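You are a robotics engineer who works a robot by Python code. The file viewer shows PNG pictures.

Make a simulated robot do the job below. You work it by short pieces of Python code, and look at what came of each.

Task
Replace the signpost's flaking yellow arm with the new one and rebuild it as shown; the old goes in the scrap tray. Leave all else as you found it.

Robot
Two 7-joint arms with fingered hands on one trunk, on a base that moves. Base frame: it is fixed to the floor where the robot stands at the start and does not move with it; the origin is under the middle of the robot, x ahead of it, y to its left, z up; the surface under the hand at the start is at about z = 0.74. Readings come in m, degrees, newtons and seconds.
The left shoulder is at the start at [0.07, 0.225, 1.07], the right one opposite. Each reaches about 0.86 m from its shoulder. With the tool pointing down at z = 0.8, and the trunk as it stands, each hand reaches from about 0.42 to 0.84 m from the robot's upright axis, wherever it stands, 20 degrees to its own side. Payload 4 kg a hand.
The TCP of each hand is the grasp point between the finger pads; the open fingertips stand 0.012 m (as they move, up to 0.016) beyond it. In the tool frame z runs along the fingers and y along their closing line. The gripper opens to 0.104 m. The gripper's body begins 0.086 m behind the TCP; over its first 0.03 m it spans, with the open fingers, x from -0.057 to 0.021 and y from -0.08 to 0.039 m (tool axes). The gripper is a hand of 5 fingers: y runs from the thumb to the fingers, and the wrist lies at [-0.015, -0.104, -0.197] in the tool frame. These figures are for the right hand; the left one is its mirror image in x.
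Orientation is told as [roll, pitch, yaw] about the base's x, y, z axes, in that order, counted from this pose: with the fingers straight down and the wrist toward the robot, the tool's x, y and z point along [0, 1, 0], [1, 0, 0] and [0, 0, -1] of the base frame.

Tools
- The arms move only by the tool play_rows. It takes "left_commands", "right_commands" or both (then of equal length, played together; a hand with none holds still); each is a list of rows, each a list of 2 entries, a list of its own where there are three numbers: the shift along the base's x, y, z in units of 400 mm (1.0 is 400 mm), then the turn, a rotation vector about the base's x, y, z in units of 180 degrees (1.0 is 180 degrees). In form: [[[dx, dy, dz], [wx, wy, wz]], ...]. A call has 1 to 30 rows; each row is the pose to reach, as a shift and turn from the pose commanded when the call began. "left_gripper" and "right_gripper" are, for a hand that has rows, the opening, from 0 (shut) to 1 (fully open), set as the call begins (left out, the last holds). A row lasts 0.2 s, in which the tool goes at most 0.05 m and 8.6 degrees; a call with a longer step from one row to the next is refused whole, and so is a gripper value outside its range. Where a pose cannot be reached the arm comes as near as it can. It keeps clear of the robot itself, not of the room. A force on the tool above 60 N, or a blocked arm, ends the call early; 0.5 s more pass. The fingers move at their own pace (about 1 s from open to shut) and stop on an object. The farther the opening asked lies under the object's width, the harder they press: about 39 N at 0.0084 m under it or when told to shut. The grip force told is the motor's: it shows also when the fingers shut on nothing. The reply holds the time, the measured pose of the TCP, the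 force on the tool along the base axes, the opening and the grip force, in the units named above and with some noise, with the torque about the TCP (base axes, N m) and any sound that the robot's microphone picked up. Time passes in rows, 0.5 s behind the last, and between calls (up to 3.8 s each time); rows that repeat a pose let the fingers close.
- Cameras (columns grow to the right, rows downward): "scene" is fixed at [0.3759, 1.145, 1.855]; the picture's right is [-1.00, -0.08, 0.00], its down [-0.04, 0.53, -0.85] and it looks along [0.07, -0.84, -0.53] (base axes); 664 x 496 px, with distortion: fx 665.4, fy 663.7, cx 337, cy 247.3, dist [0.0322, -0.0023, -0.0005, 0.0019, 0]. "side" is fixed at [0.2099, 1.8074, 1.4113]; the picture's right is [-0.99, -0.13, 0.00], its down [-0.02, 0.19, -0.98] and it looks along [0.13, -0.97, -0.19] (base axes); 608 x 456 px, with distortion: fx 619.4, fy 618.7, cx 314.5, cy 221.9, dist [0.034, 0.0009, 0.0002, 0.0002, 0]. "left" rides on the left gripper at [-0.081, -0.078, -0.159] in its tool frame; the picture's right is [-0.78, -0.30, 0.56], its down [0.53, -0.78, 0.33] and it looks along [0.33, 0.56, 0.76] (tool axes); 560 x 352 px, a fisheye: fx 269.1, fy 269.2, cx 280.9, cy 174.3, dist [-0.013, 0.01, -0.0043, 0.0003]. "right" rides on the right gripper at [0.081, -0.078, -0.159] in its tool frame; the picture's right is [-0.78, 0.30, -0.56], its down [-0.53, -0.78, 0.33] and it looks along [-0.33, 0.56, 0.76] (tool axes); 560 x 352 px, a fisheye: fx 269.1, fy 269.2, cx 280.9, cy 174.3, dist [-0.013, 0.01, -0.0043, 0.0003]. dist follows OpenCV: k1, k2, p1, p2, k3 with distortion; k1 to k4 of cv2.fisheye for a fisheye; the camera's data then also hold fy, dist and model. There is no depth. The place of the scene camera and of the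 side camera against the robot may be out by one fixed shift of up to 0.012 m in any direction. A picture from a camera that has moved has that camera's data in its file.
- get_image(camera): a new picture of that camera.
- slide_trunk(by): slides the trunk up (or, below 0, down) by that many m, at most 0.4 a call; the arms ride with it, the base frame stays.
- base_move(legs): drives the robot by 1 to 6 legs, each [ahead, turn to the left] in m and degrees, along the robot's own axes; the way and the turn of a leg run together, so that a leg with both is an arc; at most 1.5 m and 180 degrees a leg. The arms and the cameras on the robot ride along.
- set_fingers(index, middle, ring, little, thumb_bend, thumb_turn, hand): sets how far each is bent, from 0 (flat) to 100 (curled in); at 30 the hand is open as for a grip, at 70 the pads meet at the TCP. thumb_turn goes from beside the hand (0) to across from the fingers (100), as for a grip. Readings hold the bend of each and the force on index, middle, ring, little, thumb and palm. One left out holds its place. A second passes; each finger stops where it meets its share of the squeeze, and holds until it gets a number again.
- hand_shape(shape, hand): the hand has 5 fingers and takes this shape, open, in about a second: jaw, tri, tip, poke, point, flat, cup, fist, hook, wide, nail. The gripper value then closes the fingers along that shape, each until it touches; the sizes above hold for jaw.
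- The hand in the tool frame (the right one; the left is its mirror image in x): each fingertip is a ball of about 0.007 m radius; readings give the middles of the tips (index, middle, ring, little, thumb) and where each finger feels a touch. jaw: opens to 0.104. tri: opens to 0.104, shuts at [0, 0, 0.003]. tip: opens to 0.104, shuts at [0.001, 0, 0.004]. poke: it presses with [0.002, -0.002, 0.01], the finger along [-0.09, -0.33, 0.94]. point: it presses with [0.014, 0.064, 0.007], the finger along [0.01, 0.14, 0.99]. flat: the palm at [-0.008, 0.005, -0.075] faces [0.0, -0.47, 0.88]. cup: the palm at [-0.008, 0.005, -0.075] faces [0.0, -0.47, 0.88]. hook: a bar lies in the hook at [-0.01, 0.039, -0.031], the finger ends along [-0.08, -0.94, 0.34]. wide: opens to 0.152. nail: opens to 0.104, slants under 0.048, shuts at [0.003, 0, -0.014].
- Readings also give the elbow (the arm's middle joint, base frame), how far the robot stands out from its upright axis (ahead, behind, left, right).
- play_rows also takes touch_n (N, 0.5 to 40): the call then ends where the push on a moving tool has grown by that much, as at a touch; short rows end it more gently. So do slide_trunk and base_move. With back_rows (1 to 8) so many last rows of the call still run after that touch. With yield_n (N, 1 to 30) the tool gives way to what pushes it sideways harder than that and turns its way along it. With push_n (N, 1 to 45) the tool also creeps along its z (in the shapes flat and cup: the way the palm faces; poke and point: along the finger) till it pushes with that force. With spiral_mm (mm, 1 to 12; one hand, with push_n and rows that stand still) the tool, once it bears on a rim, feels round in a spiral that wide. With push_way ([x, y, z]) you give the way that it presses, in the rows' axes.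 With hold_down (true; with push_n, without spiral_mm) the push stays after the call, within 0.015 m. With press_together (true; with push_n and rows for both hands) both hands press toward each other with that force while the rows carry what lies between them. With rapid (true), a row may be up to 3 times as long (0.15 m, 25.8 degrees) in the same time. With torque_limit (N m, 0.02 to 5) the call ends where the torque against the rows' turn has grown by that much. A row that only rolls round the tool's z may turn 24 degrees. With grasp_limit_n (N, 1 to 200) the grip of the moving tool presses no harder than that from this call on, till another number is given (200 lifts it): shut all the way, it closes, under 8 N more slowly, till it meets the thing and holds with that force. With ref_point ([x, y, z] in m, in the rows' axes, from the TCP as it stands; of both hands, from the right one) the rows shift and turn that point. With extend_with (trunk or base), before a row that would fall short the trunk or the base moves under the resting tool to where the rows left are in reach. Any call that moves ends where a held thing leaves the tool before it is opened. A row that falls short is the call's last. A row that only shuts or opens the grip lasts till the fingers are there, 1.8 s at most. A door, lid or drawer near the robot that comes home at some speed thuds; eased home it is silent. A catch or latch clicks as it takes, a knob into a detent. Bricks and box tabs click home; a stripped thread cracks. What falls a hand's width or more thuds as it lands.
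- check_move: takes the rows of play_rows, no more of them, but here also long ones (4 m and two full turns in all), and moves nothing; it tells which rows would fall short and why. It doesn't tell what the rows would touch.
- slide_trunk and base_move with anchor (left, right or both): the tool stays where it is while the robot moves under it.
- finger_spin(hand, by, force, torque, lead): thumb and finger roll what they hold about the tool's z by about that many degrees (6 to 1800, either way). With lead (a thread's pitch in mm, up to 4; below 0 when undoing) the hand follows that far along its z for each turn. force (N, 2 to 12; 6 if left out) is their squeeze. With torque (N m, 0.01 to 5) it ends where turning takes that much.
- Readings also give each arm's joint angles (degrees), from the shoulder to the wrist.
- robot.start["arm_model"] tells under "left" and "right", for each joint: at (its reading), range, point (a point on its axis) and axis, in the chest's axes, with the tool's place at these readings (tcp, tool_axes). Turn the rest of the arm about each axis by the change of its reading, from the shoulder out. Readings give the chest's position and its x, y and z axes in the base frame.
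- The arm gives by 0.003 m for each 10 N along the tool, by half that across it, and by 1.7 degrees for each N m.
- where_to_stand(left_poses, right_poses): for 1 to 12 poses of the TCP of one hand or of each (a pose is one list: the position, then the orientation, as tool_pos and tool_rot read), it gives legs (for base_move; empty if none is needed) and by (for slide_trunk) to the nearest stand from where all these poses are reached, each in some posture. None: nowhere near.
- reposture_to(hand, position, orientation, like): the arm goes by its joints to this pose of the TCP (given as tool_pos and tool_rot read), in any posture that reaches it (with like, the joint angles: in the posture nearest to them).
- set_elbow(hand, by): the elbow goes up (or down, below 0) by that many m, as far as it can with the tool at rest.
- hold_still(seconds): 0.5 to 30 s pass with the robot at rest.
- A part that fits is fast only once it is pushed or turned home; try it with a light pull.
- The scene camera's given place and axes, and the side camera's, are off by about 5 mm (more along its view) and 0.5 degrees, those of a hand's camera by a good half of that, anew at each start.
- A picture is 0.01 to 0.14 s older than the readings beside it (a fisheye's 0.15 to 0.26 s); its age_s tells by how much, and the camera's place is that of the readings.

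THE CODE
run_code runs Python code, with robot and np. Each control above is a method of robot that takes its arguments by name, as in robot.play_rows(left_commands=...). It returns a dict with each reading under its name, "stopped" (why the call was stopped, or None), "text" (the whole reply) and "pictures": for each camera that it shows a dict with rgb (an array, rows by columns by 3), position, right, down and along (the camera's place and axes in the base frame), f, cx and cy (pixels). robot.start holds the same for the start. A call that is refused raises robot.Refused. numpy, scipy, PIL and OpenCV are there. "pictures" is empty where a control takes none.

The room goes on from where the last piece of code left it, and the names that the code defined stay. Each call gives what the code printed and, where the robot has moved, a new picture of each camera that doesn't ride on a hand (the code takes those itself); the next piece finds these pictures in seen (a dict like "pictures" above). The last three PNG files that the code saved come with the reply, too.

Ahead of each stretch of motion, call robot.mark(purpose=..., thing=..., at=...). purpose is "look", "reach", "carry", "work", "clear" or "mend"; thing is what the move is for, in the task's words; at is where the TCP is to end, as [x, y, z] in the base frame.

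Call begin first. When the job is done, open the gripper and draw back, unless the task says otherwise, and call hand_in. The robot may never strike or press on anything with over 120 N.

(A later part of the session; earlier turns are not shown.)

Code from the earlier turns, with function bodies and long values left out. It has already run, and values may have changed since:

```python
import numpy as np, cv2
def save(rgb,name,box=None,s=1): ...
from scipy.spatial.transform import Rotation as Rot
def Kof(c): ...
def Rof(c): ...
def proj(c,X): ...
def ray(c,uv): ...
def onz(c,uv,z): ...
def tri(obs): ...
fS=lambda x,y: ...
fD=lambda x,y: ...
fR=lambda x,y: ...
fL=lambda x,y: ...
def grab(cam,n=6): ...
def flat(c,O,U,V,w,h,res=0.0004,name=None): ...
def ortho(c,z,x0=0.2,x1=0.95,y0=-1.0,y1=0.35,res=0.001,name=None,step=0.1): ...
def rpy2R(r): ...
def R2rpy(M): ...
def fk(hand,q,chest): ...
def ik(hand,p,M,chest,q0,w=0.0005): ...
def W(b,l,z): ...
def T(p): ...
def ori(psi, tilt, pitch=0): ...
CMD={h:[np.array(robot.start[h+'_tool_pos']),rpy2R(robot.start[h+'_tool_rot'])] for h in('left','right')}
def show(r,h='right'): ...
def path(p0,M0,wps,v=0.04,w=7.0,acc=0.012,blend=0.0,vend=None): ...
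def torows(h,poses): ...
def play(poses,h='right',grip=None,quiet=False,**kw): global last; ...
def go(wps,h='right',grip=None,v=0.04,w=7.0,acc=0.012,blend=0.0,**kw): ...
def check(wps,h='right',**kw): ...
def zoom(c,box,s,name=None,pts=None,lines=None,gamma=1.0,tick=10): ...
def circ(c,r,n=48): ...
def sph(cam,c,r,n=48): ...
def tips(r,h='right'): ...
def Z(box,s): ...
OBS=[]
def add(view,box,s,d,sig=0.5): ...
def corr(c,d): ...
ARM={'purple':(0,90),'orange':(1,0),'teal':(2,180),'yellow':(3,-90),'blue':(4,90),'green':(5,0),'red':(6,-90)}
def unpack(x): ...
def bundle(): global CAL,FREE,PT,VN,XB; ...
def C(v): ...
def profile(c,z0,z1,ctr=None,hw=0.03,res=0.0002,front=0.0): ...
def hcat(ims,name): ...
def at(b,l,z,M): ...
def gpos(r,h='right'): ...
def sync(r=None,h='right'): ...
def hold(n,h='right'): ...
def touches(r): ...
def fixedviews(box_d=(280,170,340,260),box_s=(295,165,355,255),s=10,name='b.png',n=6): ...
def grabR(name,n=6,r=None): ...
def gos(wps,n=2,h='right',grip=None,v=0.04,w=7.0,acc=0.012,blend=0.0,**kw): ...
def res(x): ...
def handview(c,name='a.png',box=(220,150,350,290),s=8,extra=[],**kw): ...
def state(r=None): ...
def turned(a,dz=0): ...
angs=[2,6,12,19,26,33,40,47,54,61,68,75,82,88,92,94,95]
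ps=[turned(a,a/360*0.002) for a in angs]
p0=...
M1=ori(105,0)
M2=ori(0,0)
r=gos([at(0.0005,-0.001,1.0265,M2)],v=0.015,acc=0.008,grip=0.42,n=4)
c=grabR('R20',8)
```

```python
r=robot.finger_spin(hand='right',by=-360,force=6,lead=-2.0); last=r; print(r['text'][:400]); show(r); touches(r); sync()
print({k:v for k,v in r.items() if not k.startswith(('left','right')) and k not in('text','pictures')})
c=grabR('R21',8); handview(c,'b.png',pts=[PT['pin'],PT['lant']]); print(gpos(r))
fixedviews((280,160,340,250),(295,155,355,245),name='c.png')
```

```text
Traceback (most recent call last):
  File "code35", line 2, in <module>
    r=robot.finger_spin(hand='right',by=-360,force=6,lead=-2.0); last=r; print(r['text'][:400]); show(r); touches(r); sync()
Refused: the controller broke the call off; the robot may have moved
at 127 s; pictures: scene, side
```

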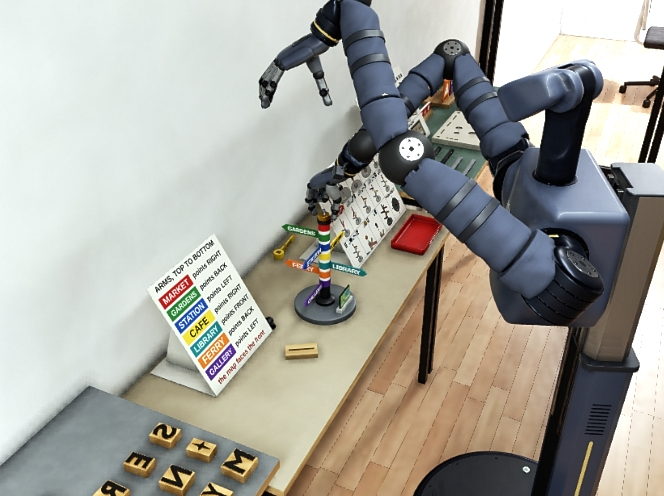

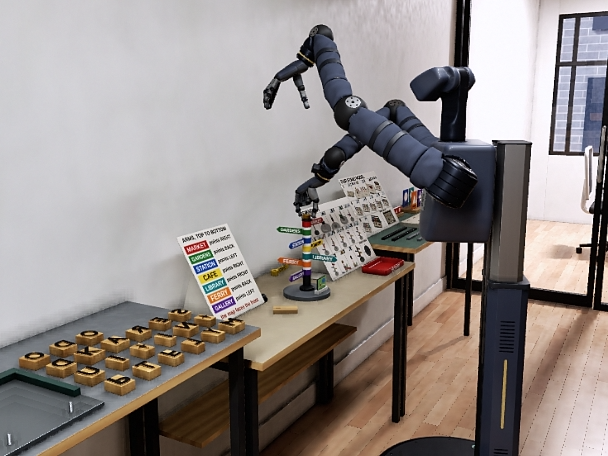

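```python
r=robot.hold_still(seconds=0.5); last=r; show(r); touches(r); sync(); print(r['right_fingertips'],r['right_shape'],gpos(r))
c=grabR('R21',8); handview(c,'b.png',pts=[PT['pin'],PT['lant']])
fixedviews((280,160,340,250),(295,155,355,245),name='c.png')
```

```text
t 127.9 stop None | T [ 0.0018 -0.0013  1.031 ] rot [-0.9, 0.8, -21.7] F [-1.2, -0.8, -0.2] tq [0.0, 0.01, 0.01] open 0.0389 grip 0.0 ff [0.0, 0.0, 0.0, 0.1, 0.0, 0.0] q [-36.3, 129.3, 25.4, 121.6, 67.0, -54.9, 92.2] elbow [-0.222 -0.262  1.378]
[[-0.0001, 0.0265, 0.0042], [-0.0084, -0.0043, -0.0473], [-0.0249, -0.0073, -0.0563], [-0.0354, -0.0083, -0.0625], [0.0006, -0.0273, 0.0033]] tip [ 0.0017 -0.0013  1.0275]
at 128 s; pictures: scene, side, b.png, c.png
```

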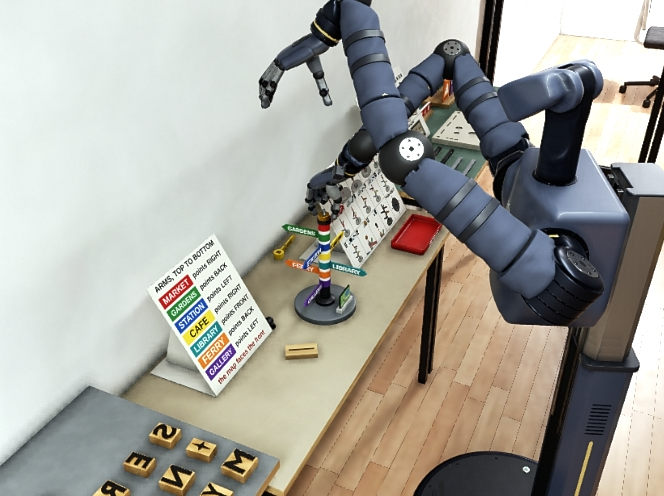

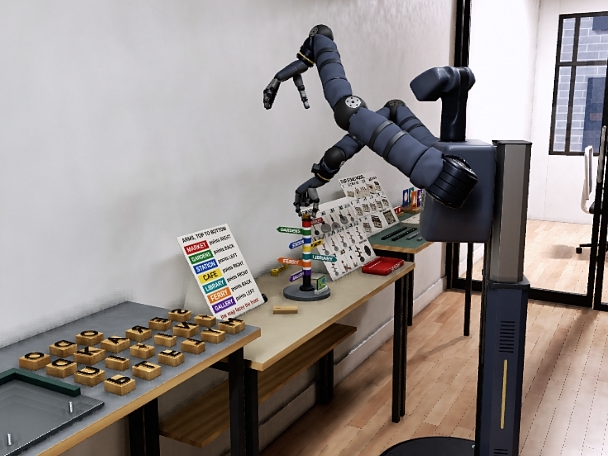

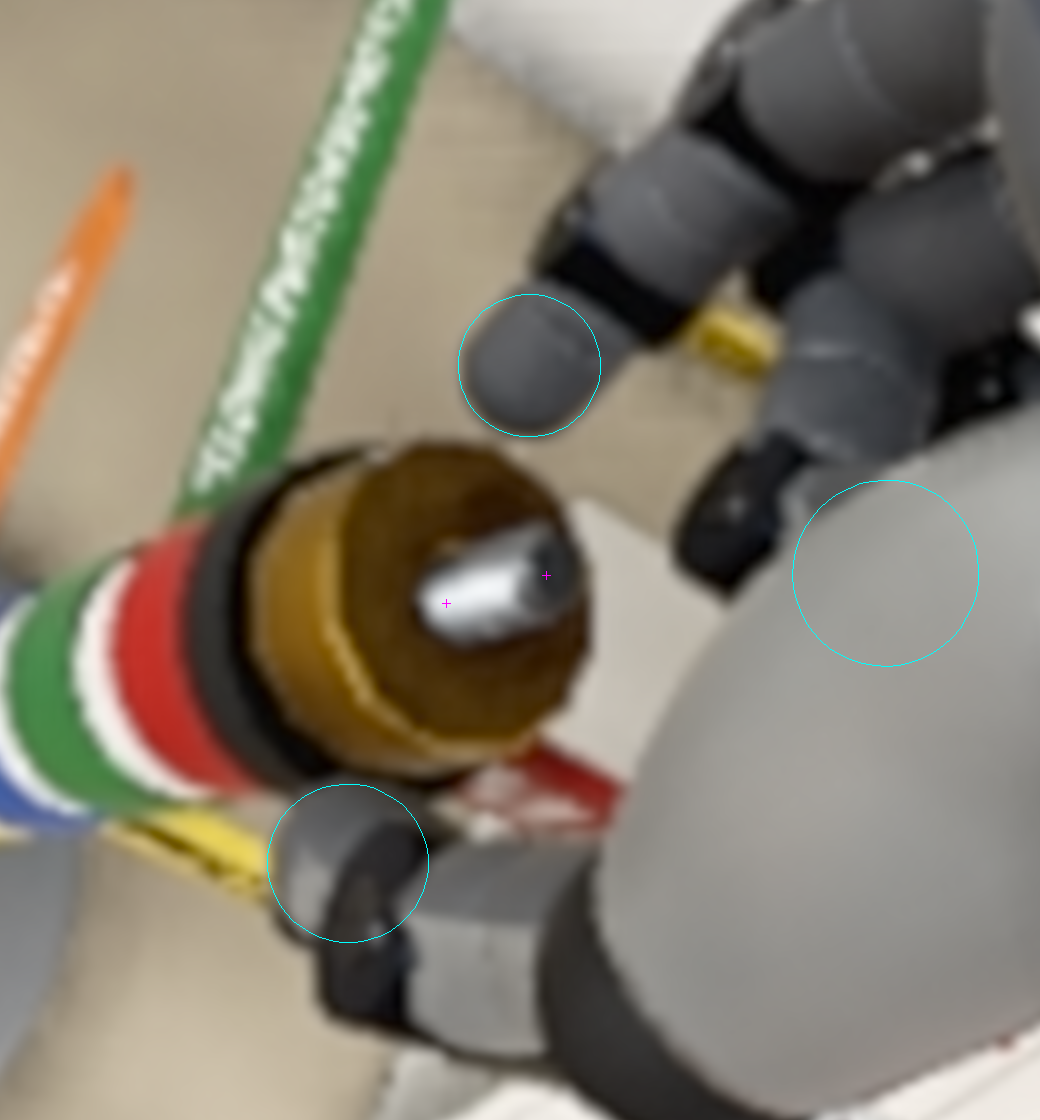

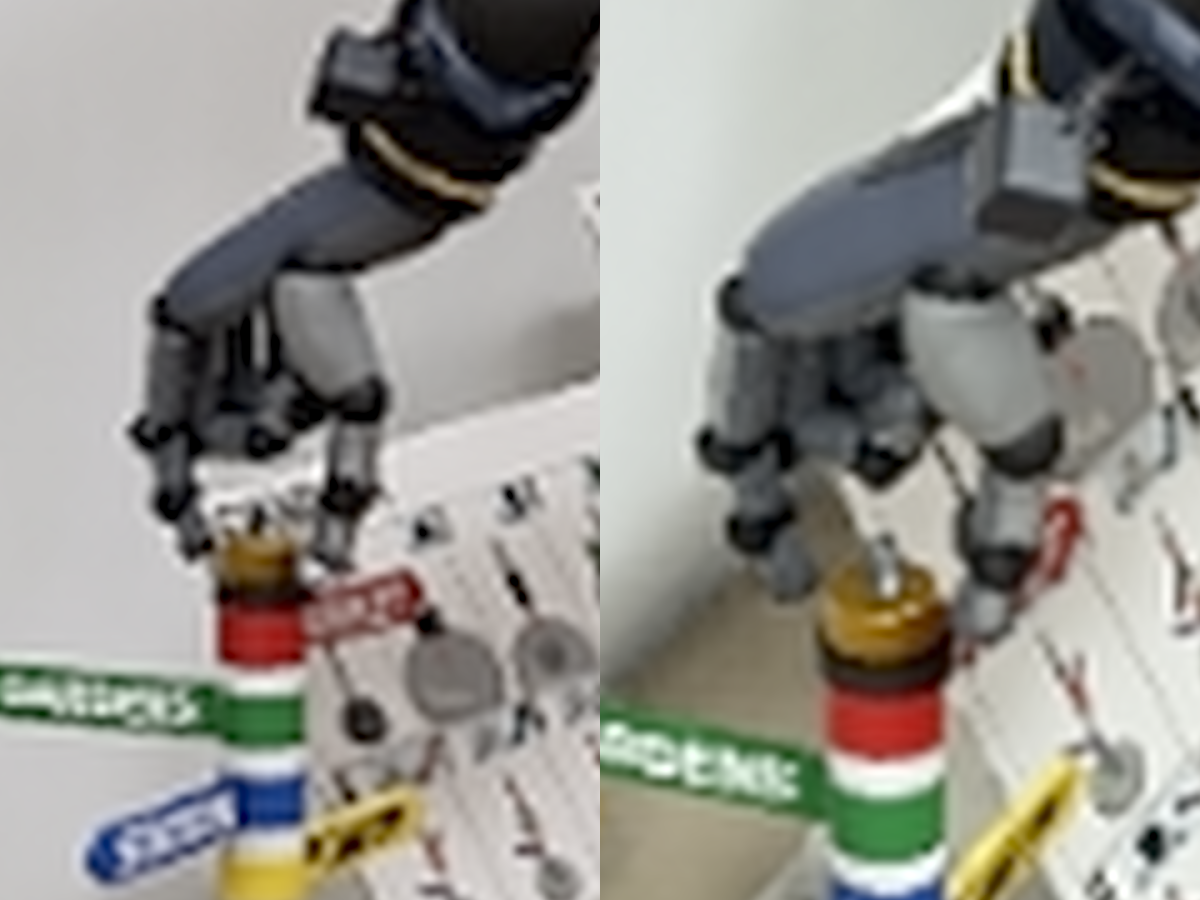

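```python
G=np.array([0,0,0.003])
PSI0,PSI1=-45,110
r=go([at(0,0,1.066,ori(-25,0))],v=0.02,w=7,acc=0.012)
r=robot.hand_shape(shape='tri',hand='right'); last=r; sync()
zn=1.0275
r=gos([at(0,0,zn,ori(PSI0,0))],v=0.015,w=7,acc=0.008,grip=0.42,n=1); sync()
def roll(total,dz=0,rate=9.0):
    p0,M0=CMD['right']; n=int(np.ceil(abs(total)/rate))+2
    w=np.ones(n); w[0]=w[-1]=.3; w[1]=w[-2]=.7; s=np.cumsum(w)/w.sum()
    return [(p0+[0,0,dz*x],Rot.from_euler('z',total*x,degrees=True).as_matrix()@M0) for x in s]
def stroke(zn):
    r=play([at(0,0,zn,ori(PSI0,0))]*4,grip=0.0,grasp_limit_n=12,quiet=True)
    r=play(roll(PSI1-PSI0,0.001),torque_limit=0.4); 
    if r['stopped']: return r,False
    p0,M0=CMD['right']
    r=gos([(p0+[0,0,0.005],M0)],v=0.002,acc=0.003,touch_n=3.5,n=0); print(gpos(r))
    return r,not r['stopped']
r,free=stroke(zn); print('free',free)
c=grabR('R22',6); handview(c,'b.png',pts=[PT['pin'],PT['lant']]);
```

```text
t 129.4 stop None | T [-0.0014  0.0013  1.0698] rot [0.2, 0.0, -46.1] F [0.5, 0.6, 0.7] tq [0.03, 0.0, 0.0] open 0.0389 grip 0.0 ff [0.0, 0.0, 0.1, 0.0, 0.1, 0.0] q [-37.4, 135.1, 33.5, 118.8, 77.4, -72.4, 110.9] elbow [-0.212 -0.23   1.399]
t 131.9 stop None | T [ 0.0004 -0.0008  1.0299] rot [0.1, -0.1, -66.0] F [0.0, 0.4, 0.1] tq [0.04, -0.03, 0.0] open 0.04 grip 0.1 ff [0.0, 0.0, 0.0, 0.0, 0.0, 0.0] q [-47.8, 140.1, 37.1, 113.9, 80.6, -80.7, 130.2] elbow [-0.179 -0.192  1.378]
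t 138.3 stop None | T [ 0.0017 -0.0021  1.033 ] rot [-0.4, 0.1, 89.1] F [0.7, -4.5, -1.9] tq [0.0, 0.02, -0.04] open 0.0228 grip 12.2 ff [4.2, 4.7, 0.0, 0.1, 11.3, 0.0] q [-59.4, 120.2, 48.4, 86.9, 143.5, -66.8, -81.5] elbow [-0.192 -0.28   1.298]
t 139.4 stop stopped in row 3 (right hand): the force on the tool changed by as much as was asked; the commanded pose now lies on the row's line, as far along as the tool got | T [ 0.0018 -0.0024  1.0332] rot [-0.4, 0.1, 88.9] F [-0.6, -2.4, -1.3] tq [0.01, -0.01, -0.01] open 0.0228 grip 12.8 ff [4.3, 4.9, 0.0, 0.1, 10.4, 0.0] q [-59.4, 120.1, 48.5, 86.9, 143.4, -66.8, -81.5] elbow [-0.192 -0.28   1.298]
[ 0.0018 -0.0024  1.0302]
free False
at 139 s; pictures: scene, side, b.png
```

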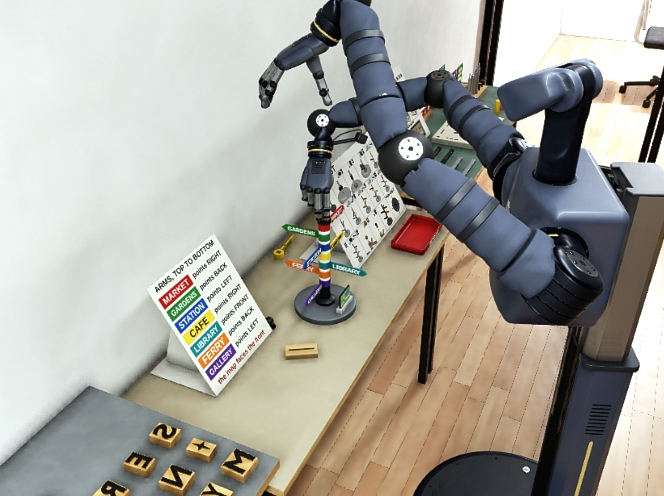

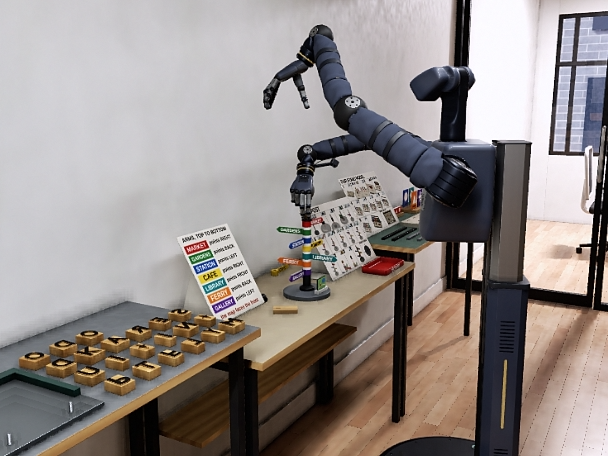

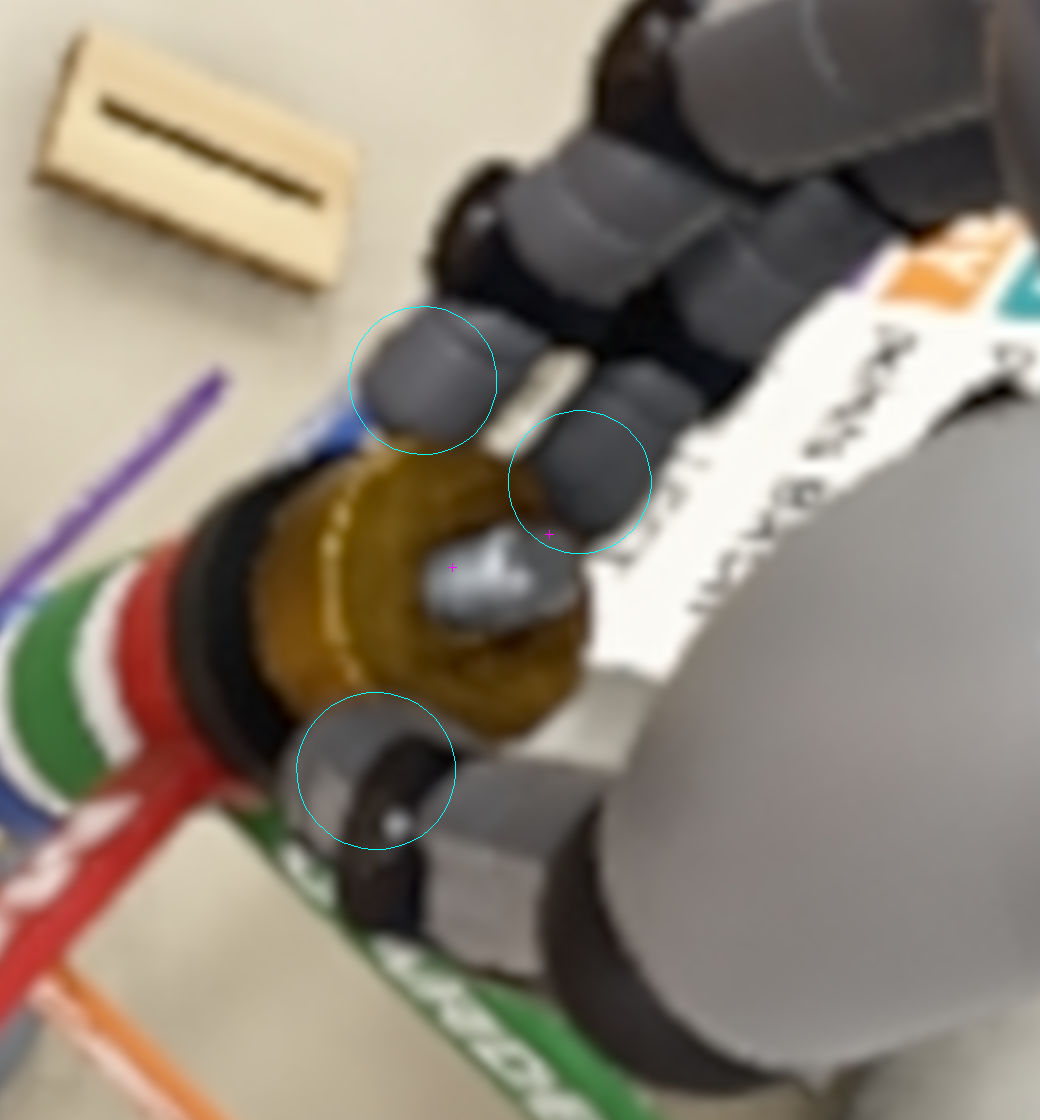

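```python
add('R18',(70,60),4,dict(slot2=(627,396),slot1=(742,436),shBL=(153,1072)))
add('R18',(220,150),8,dict(pin2=(580,558,.4)))
add('R22',(220,150),8,dict(slot2=(102,104),slot1=(322,199),pin2=(546,567,.4)))
add('R20',(30,100),4,dict(slot1=(162,333),slot2=(156,497),cBR=(377,261),shBL=(948,804)))
add('R20',(220,150),8,dict(pin2=(572,562,.3)))
add('R21',(220,150),8,dict(pin2=(549,571,.3)))
add('R19',(30,100),4,dict(slot1=(194,359),slot2=(188,509),cBR=(392,294),pin2=(944,524,.3),nhub=(1051,369)))
add('R17',(70,130),4,dict(slot1=(63,137),slot2=(27,289),shBL=(762,744)))
add('R17',(220,150),8,dict(pin2=(590,565,.4)))
add('R16',(220,150),8,dict(pin2=(598,545,.4)))
_res2=res
def res(x):
    cal,pt,vv=unpack(x); return np.r_[_res2(x),(pt['pin2'][2]-pt['pin'][2])/0.0001,(pt['pin2'][:2]-pt['pin'][:2])/0.001]
bundle()
for v in('R9','R19','R20','R21','R16','R17','R18','R22'):
    o=[o for o in OBS if o[0]==v and o[1] in('pin','pin2')][0]; print(v,T(onz(C(v),o[2],PT['pin'][2])))
```

```text
rms 0.49777349476049026
R [-0.1495 -1.2598  0.6755] [0.1904 0.1448 0.1134]
L [1.9305 0.5687 5.6449] [-0.0838 -0.1039  0.0629]
S [ 8.9934  5.302  -3.8795] [ 0.0069 -0.3462 -0.3097]
D [2.797  1.0825 2.2772] [-0.0848  0.0041 -0.201 ]
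[  0.5114  -0.3138 -21.0257   0.8247   0.0285   0.1221   1.0607   0.2057
   0.0509  -0.041   -0.1181   0.1038  -0.0298  -0.1687] 
 [0.0004 0.0004 0.2321 0.0014 0.0002 0.0003 0.001 ]
ball [ 0.5114 -0.3138  1.0607] [ 0.0013 -0.0007  1.0607]
purple [ 0.5548 -0.1996  0.8247] [0.0009 0.1215 0.8247]
orange [ 0.6254 -0.3575  0.8532] [ 0.1234 -0.0006  0.8532]
teal [ 0.3974 -0.2699  0.8817] [-0.1208 -0.0005  0.8817]
yellow [ 0.4673 -0.4277  0.9102] [ 0.001  -0.1228  0.9102]
blue [ 0.555  -0.1997  0.9387] [0.0011 0.1215 0.9387]
green [ 0.6254 -0.3577  0.9672] [ 0.1234 -0.0008  0.9672]
red [ 0.4672 -0.4277  0.9957] [ 0.0009 -0.1228  0.9957]
cBR [ 0.6388 -0.191   0.7442] [0.0763 0.1597 0.7442]
cTR [ 0.7814 -0.2444  1.0015] [0.2285 0.1608 1.0015]
lant [ 0.5114 -0.3139  1.0281] [ 0.0013 -0.0007  1.0281]
nhub [ 0.674  -0.5457  0.7612] [ 0.2363 -0.1589  0.7612]
ntip [ 0.6417 -0.6656  0.7492] [ 0.249  -0.2825  0.7492]
pin [ 0.5114 -0.314   1.0437] [ 0.0014 -0.0008  1.0437]
pin2 [ 0.5115 -0.3146  1.0437] [ 0.0017 -0.0014  1.0437]
shBL [ 0.4323 -0.4772  0.7423] [-0.014  -0.1815  0.7423]
shTL [ 0.5738 -0.5301  1.0048] [ 0.1371 -0.1803  1.0048]
slot1 [ 0.5847 -0.1077  0.7519] [-0.0041  0.218   0.7519]
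slot2 [ 0.5218 -0.12    0.7534] [-0.0584  0.184   0.7534]
R9 [ 0.0011 -0.0002  1.0437]
R19 [ 0.0007 -0.0013  1.0437]
R20 [ 0.002  -0.0005  1.0437]
R21 [ 0.0017 -0.0008  1.0437]
R16 [ 0.0025 -0.002   1.0437]
R17 [ 0.0014 -0.0024  1.0437]
R18 [ 0.0021 -0.0016  1.0437]
R22 [ 0.0019 -0.0012  1.0437]
at 139 s; pictures: none, as the robot has not moved
```

```python
O=np.array([0.5115,-0.3145,0])
def back(zn):
    sync(); p0,M0=CMD['right']; p1,M1=at(0,0,zn,ori(PSI0,0))
    ps=roll(PSI0-PSI1,0,rate=13); n=len(ps)
    ps=[(p0+(p1-p0)*(i+1)/n,M) for i,(p,M) in enumerate(ps)]; ps[-1]=(p1,M1)
    r=play(hold(2)+ps,grip=0.42,quiet=True); sync()
zn=1.0265
for k in range(2):
    back(zn); r,free=stroke(zn); print('free',free); zn+=0.001
    c=grabR('R23_%d'%k,6); handview(c,'ab'[k]+'.png',pts=[W(0,0,1.0437),W(0,0,1.028)]);
    if free or 'torque' in str(r['stopped']): break
```

```text
t 149.7 stop None | T [-0.0006 -0.0007  1.0329] rot [0.0, -0.5, 89.3] F [-1.8, 1.4, -0.4] tq [0.01, 0.0, 0.0] open 0.021 grip 12.0 ff [6.0, 7.7, 0.0, 0.1, 9.5, 0.0] q [-61.0, 120.0, 49.8, 86.0, 143.7, -67.5, -82.2] elbow [-0.192 -0.277  1.289]
t 150.9 stop stopped in row 3 (right hand): the force on the tool changed by as much as was asked; the commanded pose now lies on the row's line, as far along as the tool got | T [-0.0006 -0.0007  1.033 ] rot [0.1, -0.5, 89.1] F [-0.9, 1.0, 0.1] tq [0.04, 0.0, 0.01] open 0.0206 grip 11.8 ff [5.7, 7.2, 0.0, 0.0, 9.7, 0.0] q [-60.9, 119.9, 49.7, 86.3, 143.6, -67.3, -81.9] elbow [-0.192 -0.277  1.289]
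[-0.0006 -0.0006  1.03  ]
free False
t 161.8 stop None | T [ 0.     -0.0006  1.0307] rot [0.0, 0.0, 88.7] F [2.6, 1.5, -0.1] tq [0.07, 0.01, -0.05] open 0.0218 grip 12.3 ff [5.0, 7.7, 0.1, 0.0, 10.4, 0.0] q [-60.1, 119.9, 49.4, 86.8, 143.1, -67.1, -81.0] elbow [-0.196 -0.278  1.29 ]
t 163.1 stop stopped in row 3 (right hand): the force on the tool changed by as much as was asked; the commanded pose now lies on the row's line, as far along as the tool got | T [ 0.0004 -0.0007  1.0311] rot [0.0, 0.0, 88.7] F [-0.9, -1.9, -1.0] tq [-0.01, 0.0, -0.01] open 0.0195 grip 12.5 ff [4.9, 5.7, 0.1, 0.0, 11.3, 0.0] q [-60.1, 120.0, 49.4, 86.7, 143.1, -67.2, -81.0] elbow [-0.193 -0.275  1.293]
[ 0.0004 -0.0007  1.0281]
free False
at 163 s; pictures: scene, side, a.png, b.png
```

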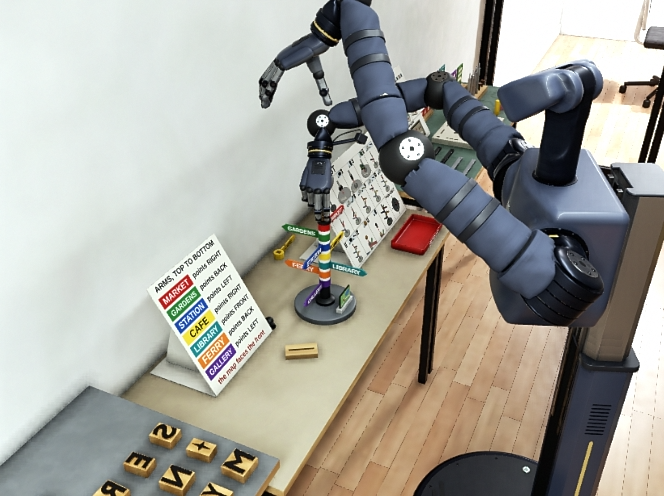

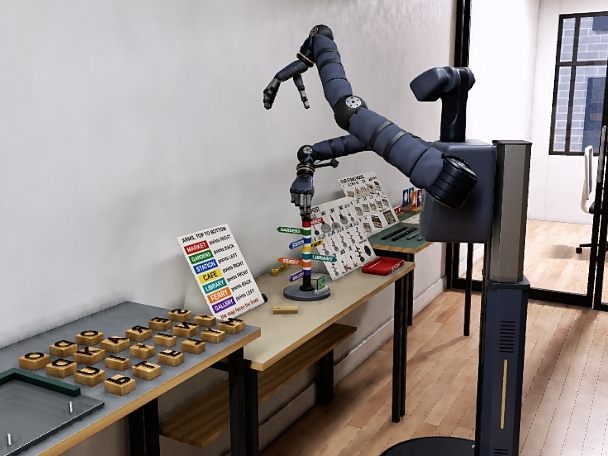

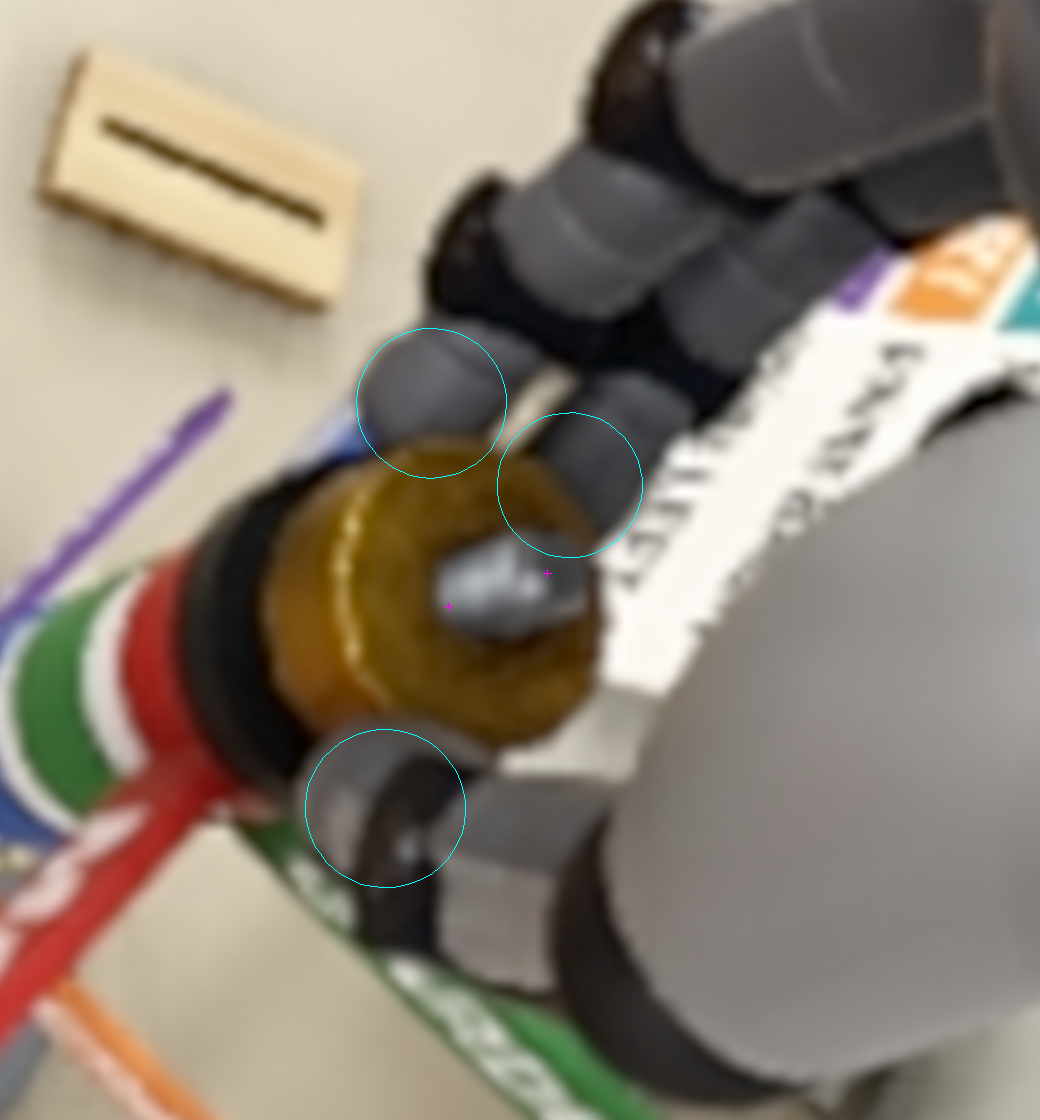

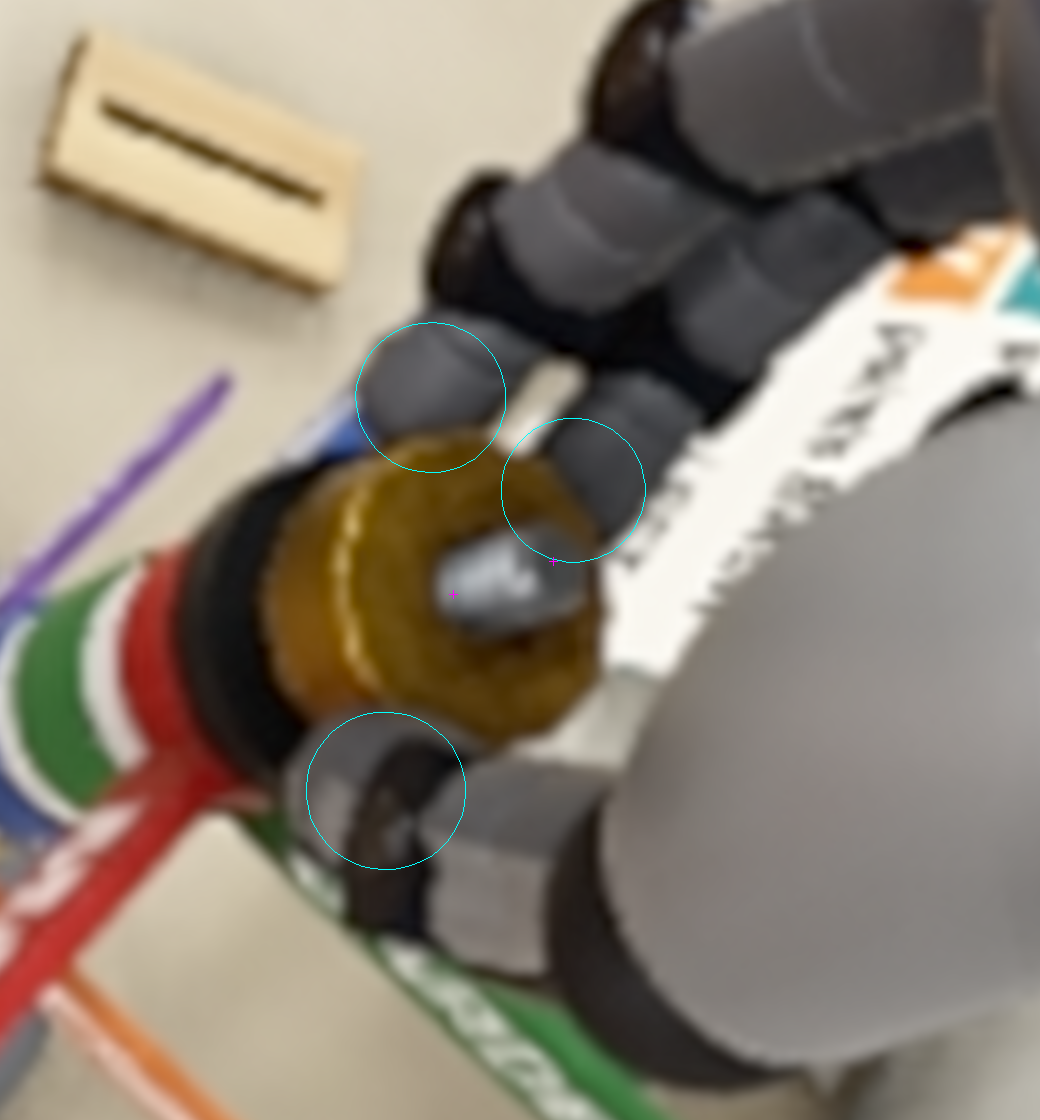

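```python
def nutcrop(c):
    return zoom(c,(250,195,310,255),8,pts=[W(0,0,1.0437),W(0,0,1.028)],gamma=.7,lines=[circ(W(0,0,1.032),.0142)])
ims=[nutcrop(C('R23_1'))]
zn=1.028
for k in range(2,4):
    back(zn); r,free=stroke(zn); print('free',free); zn+=0.0006
    c=grabR('R23_%d'%k,6); ims.append(nutcrop(c))
    if free or 'torque' in str(r['stopped']): break
hcat(ims,'a.png')
```

```text
t 173.7 stop None | T [ 0.0006 -0.001   1.0328] rot [-0.1, -0.1, 88.7] F [1.7, 1.6, -1.6] tq [0.06, 0.0, -0.02] open 0.021 grip 10.8 ff [4.4, 6.2, 0.0, 0.1, 8.6, 0.0] q [-60.0, 119.9, 49.4, 86.6, 143.3, -67.3, -81.1] elbow [-0.194 -0.278  1.289]
t 174.8 stop stopped in row 3 (right hand): the force on the tool changed by as much as was asked; the commanded pose now lies on the row's line, as far along as the tool got | T [ 0.0003 -0.0011  1.0324] rot [0.0, 0.0, 88.6] F [0.7, 1.1, -0.8] tq [0.01, 0.03, -0.03] open 0.0217 grip 12.0 ff [6.2, 7.9, 0.0, 0.0, 10.9, 0.0] q [-60.0, 119.8, 49.3, 86.7, 143.2, -67.3, -81.0] elbow [-0.194 -0.278  1.289]
[ 0.0003 -0.0011  1.0294]
free False
t 184.9 stop None | T [-0.0006 -0.0003  1.0326] rot [-0.3, -0.3, 89.0] F [-5.3, -1.3, -0.6] tq [0.0, 0.02, 0.0] open 0.0204 grip 12.1 ff [5.8, 5.9, 0.0, 0.0, 11.7, 0.0] q [-60.7, 120.0, 50.0, 86.3, 143.3, -67.3, -81.4] elbow [-0.193 -0.275  1.293]
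t 186.0 stop stopped in row 3 (right hand): the force on the tool changed by as much as was asked; the commanded pose now lies on the row's line, as far along as the tool got | T [-0.0006 -0.0007  1.0328] rot [0.1, -0.5, 88.9] F [-5.4, -0.7, 0.5] tq [-0.02, 0.05, -0.02] open 0.0203 grip 12.1 ff [5.4, 6.8, 0.1, 0.1, 11.3, 0.1] q [-60.8, 120.1, 50.0, 86.1, 143.6, -67.7, -81.5] elbow [-0.193 -0.275  1.293]
[-0.0006 -0.0006  1.0298]
free False
at 186 s; pictures: scene, side, a.png
```

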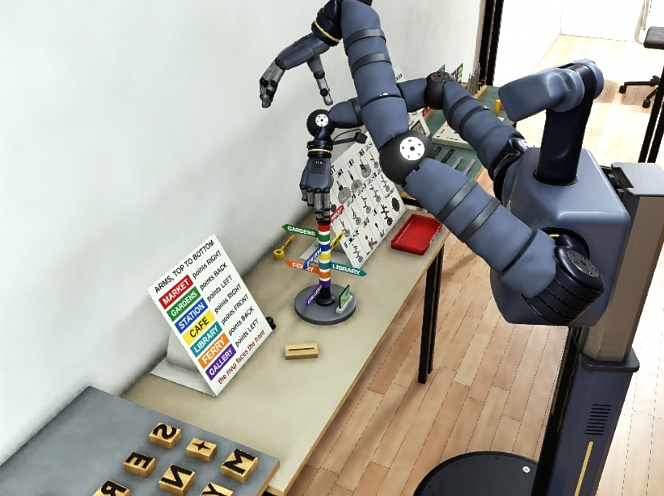

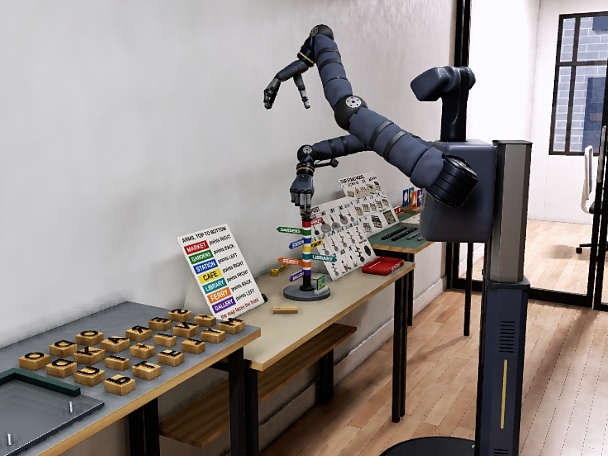

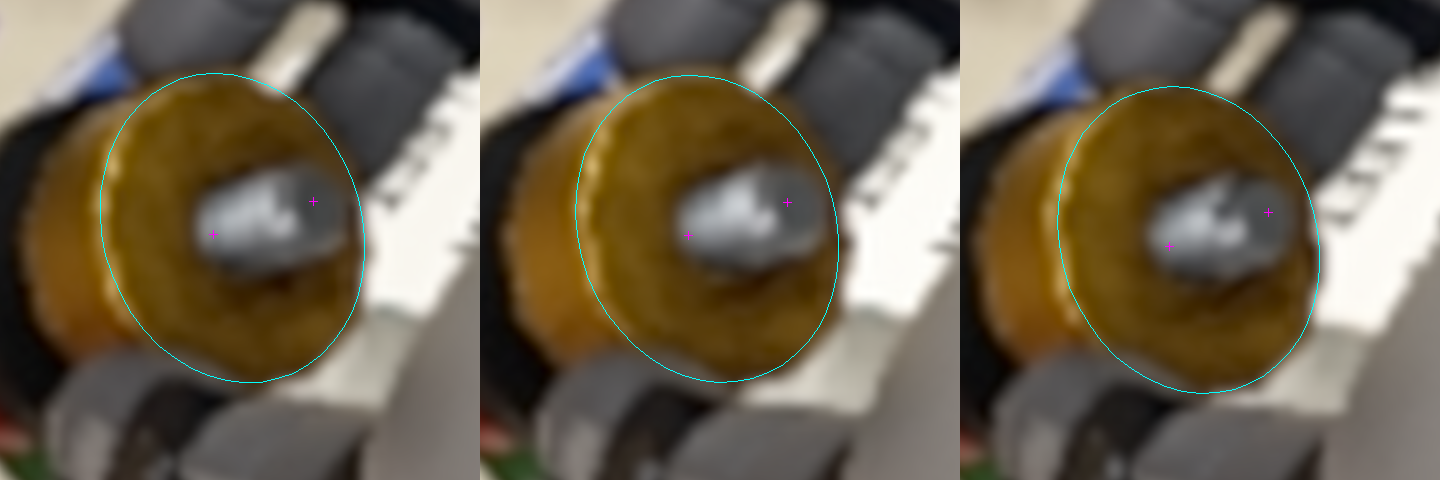

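```python
p0,M0=CMD['right']; p1=p0+np.array([-0.0014,-0.0002,0])
r=play([(p1,M0)]*3); print(r.get('right_mean force'),gpos(r))
r=gos([(p1+[0,0,0.008],M0)],v=0.0015,acc=0.003,touch_n=7.5,n=1); print(gpos(r)); touches(r)
c=grabR('R24',6); hcat([ims[-1],nutcrop(c)],'a.png')
```

```text
t 186.6 stop None | T [-0.0008 -0.0006  1.0327] rot [0.0, -0.5, 88.9] F [-4.3, -1.7, 0.3] tq [0.03, 0.03, -0.01] open 0.0203 grip 11.9 ff [5.2, 6.9, 0.0, 0.1, 11.7, 0.0] q [-60.7, 120.1, 50.0, 86.1, 143.5, -67.6, -81.4] elbow [-0.193 -0.275  1.293]
[-5.23, -1.59, 0.02] [-0.0008 -0.0006  1.0297]
t 188.2 stop stopped in row 5 (right hand): the force on the tool changed by as much as was asked; the commanded pose now lies on the row's line, as far along as the tool got | T [-0.0006 -0.0012  1.0336] rot [0.1, -0.4, 88.9] F [-3.8, -1.0, -1.9] tq [0.02, 0.01, -0.03] open 0.0207 grip 11.7 ff [5.0, 6.8, 0.0, 0.1, 10.7, 0.0] q [-60.5, 119.9, 50.0, 86.4, 143.4, -67.7, -81.2] elbow [-0.19  -0.279  1.293]
[-0.0006 -0.0012  1.0306]
right_touch [[0.0061, 0.0127, 0.0041], [-0.0053, 0.0132, 0.004], None, None, [-0.0006, -0.0146, 0.0031]]
at 188 s; pictures: scene, side, a.png
```

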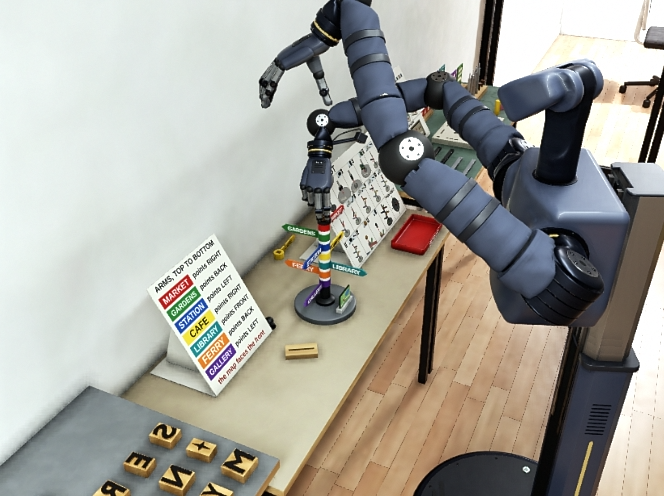

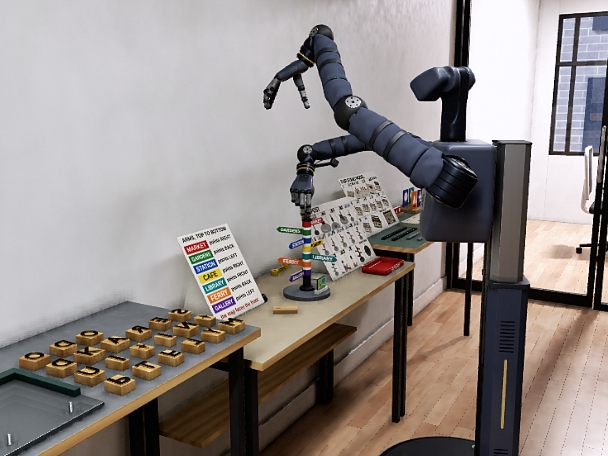

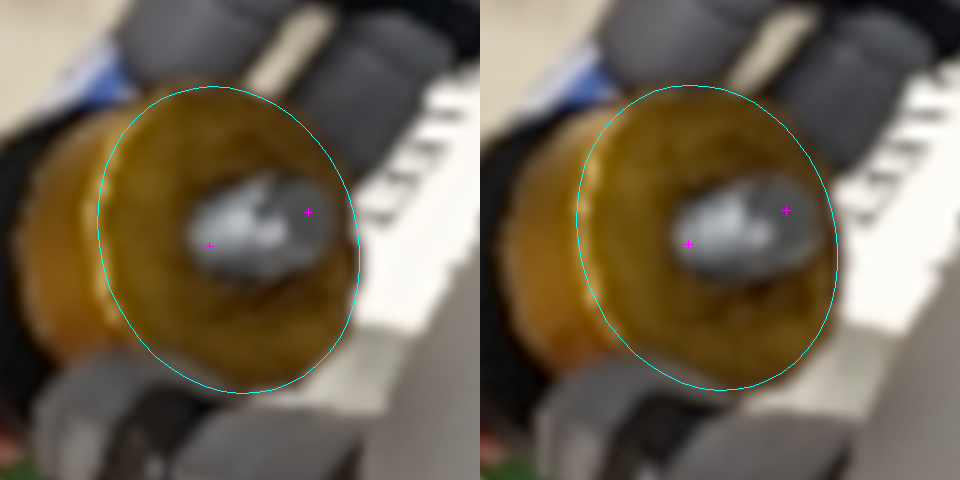

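```python
back(1.0295); r=play(hold(1)); 
c=grabR('R25',10)
def prof2(c,ctr,z0=0.96,z1=1.07,hw=0.022,res=0.00011): return profile(c,z0,z1,ctr=ctr,hw=hw,res=res)
def pinctr(c,uv,z=1.0437): return onz(c,uv,z)
zoom(c,(235,190,315,260),14,'a.png',pts=[W(0,0,1.0437),W(0,0,1.028)],gamma=.7,lines=[circ(W(0,0,0.985),.015),circ(W(0,0,0.9765),.015),circ(W(0,0,1.005),.0172)])
hcat([prof2(C(v),np.r_[PT['pin'][:2],0] if v=='R9' else O) for v in('R9','R21','R25')],'b.png')
fixedviews((280,160,340,250),(295,155,355,245),name='c.png')
```

```text
t 193.0 stop None | T [-0.0001  0.0005  1.0334] rot [-0.3, 0.2, -65.7] F [0.9, 0.2, 0.6] tq [0.02, 0.0, 0.03] open 0.0435 grip 0.2 ff [0.0, 0.1, 0.1, 0.0, 0.0, 0.0] q [-48.5, 139.5, 38.5, 113.2, 80.6, -81.7, 128.9] elbow [-0.179 -0.193  1.379]
at 193 s; pictures: scene, side, a.png, b.png, c.png
```

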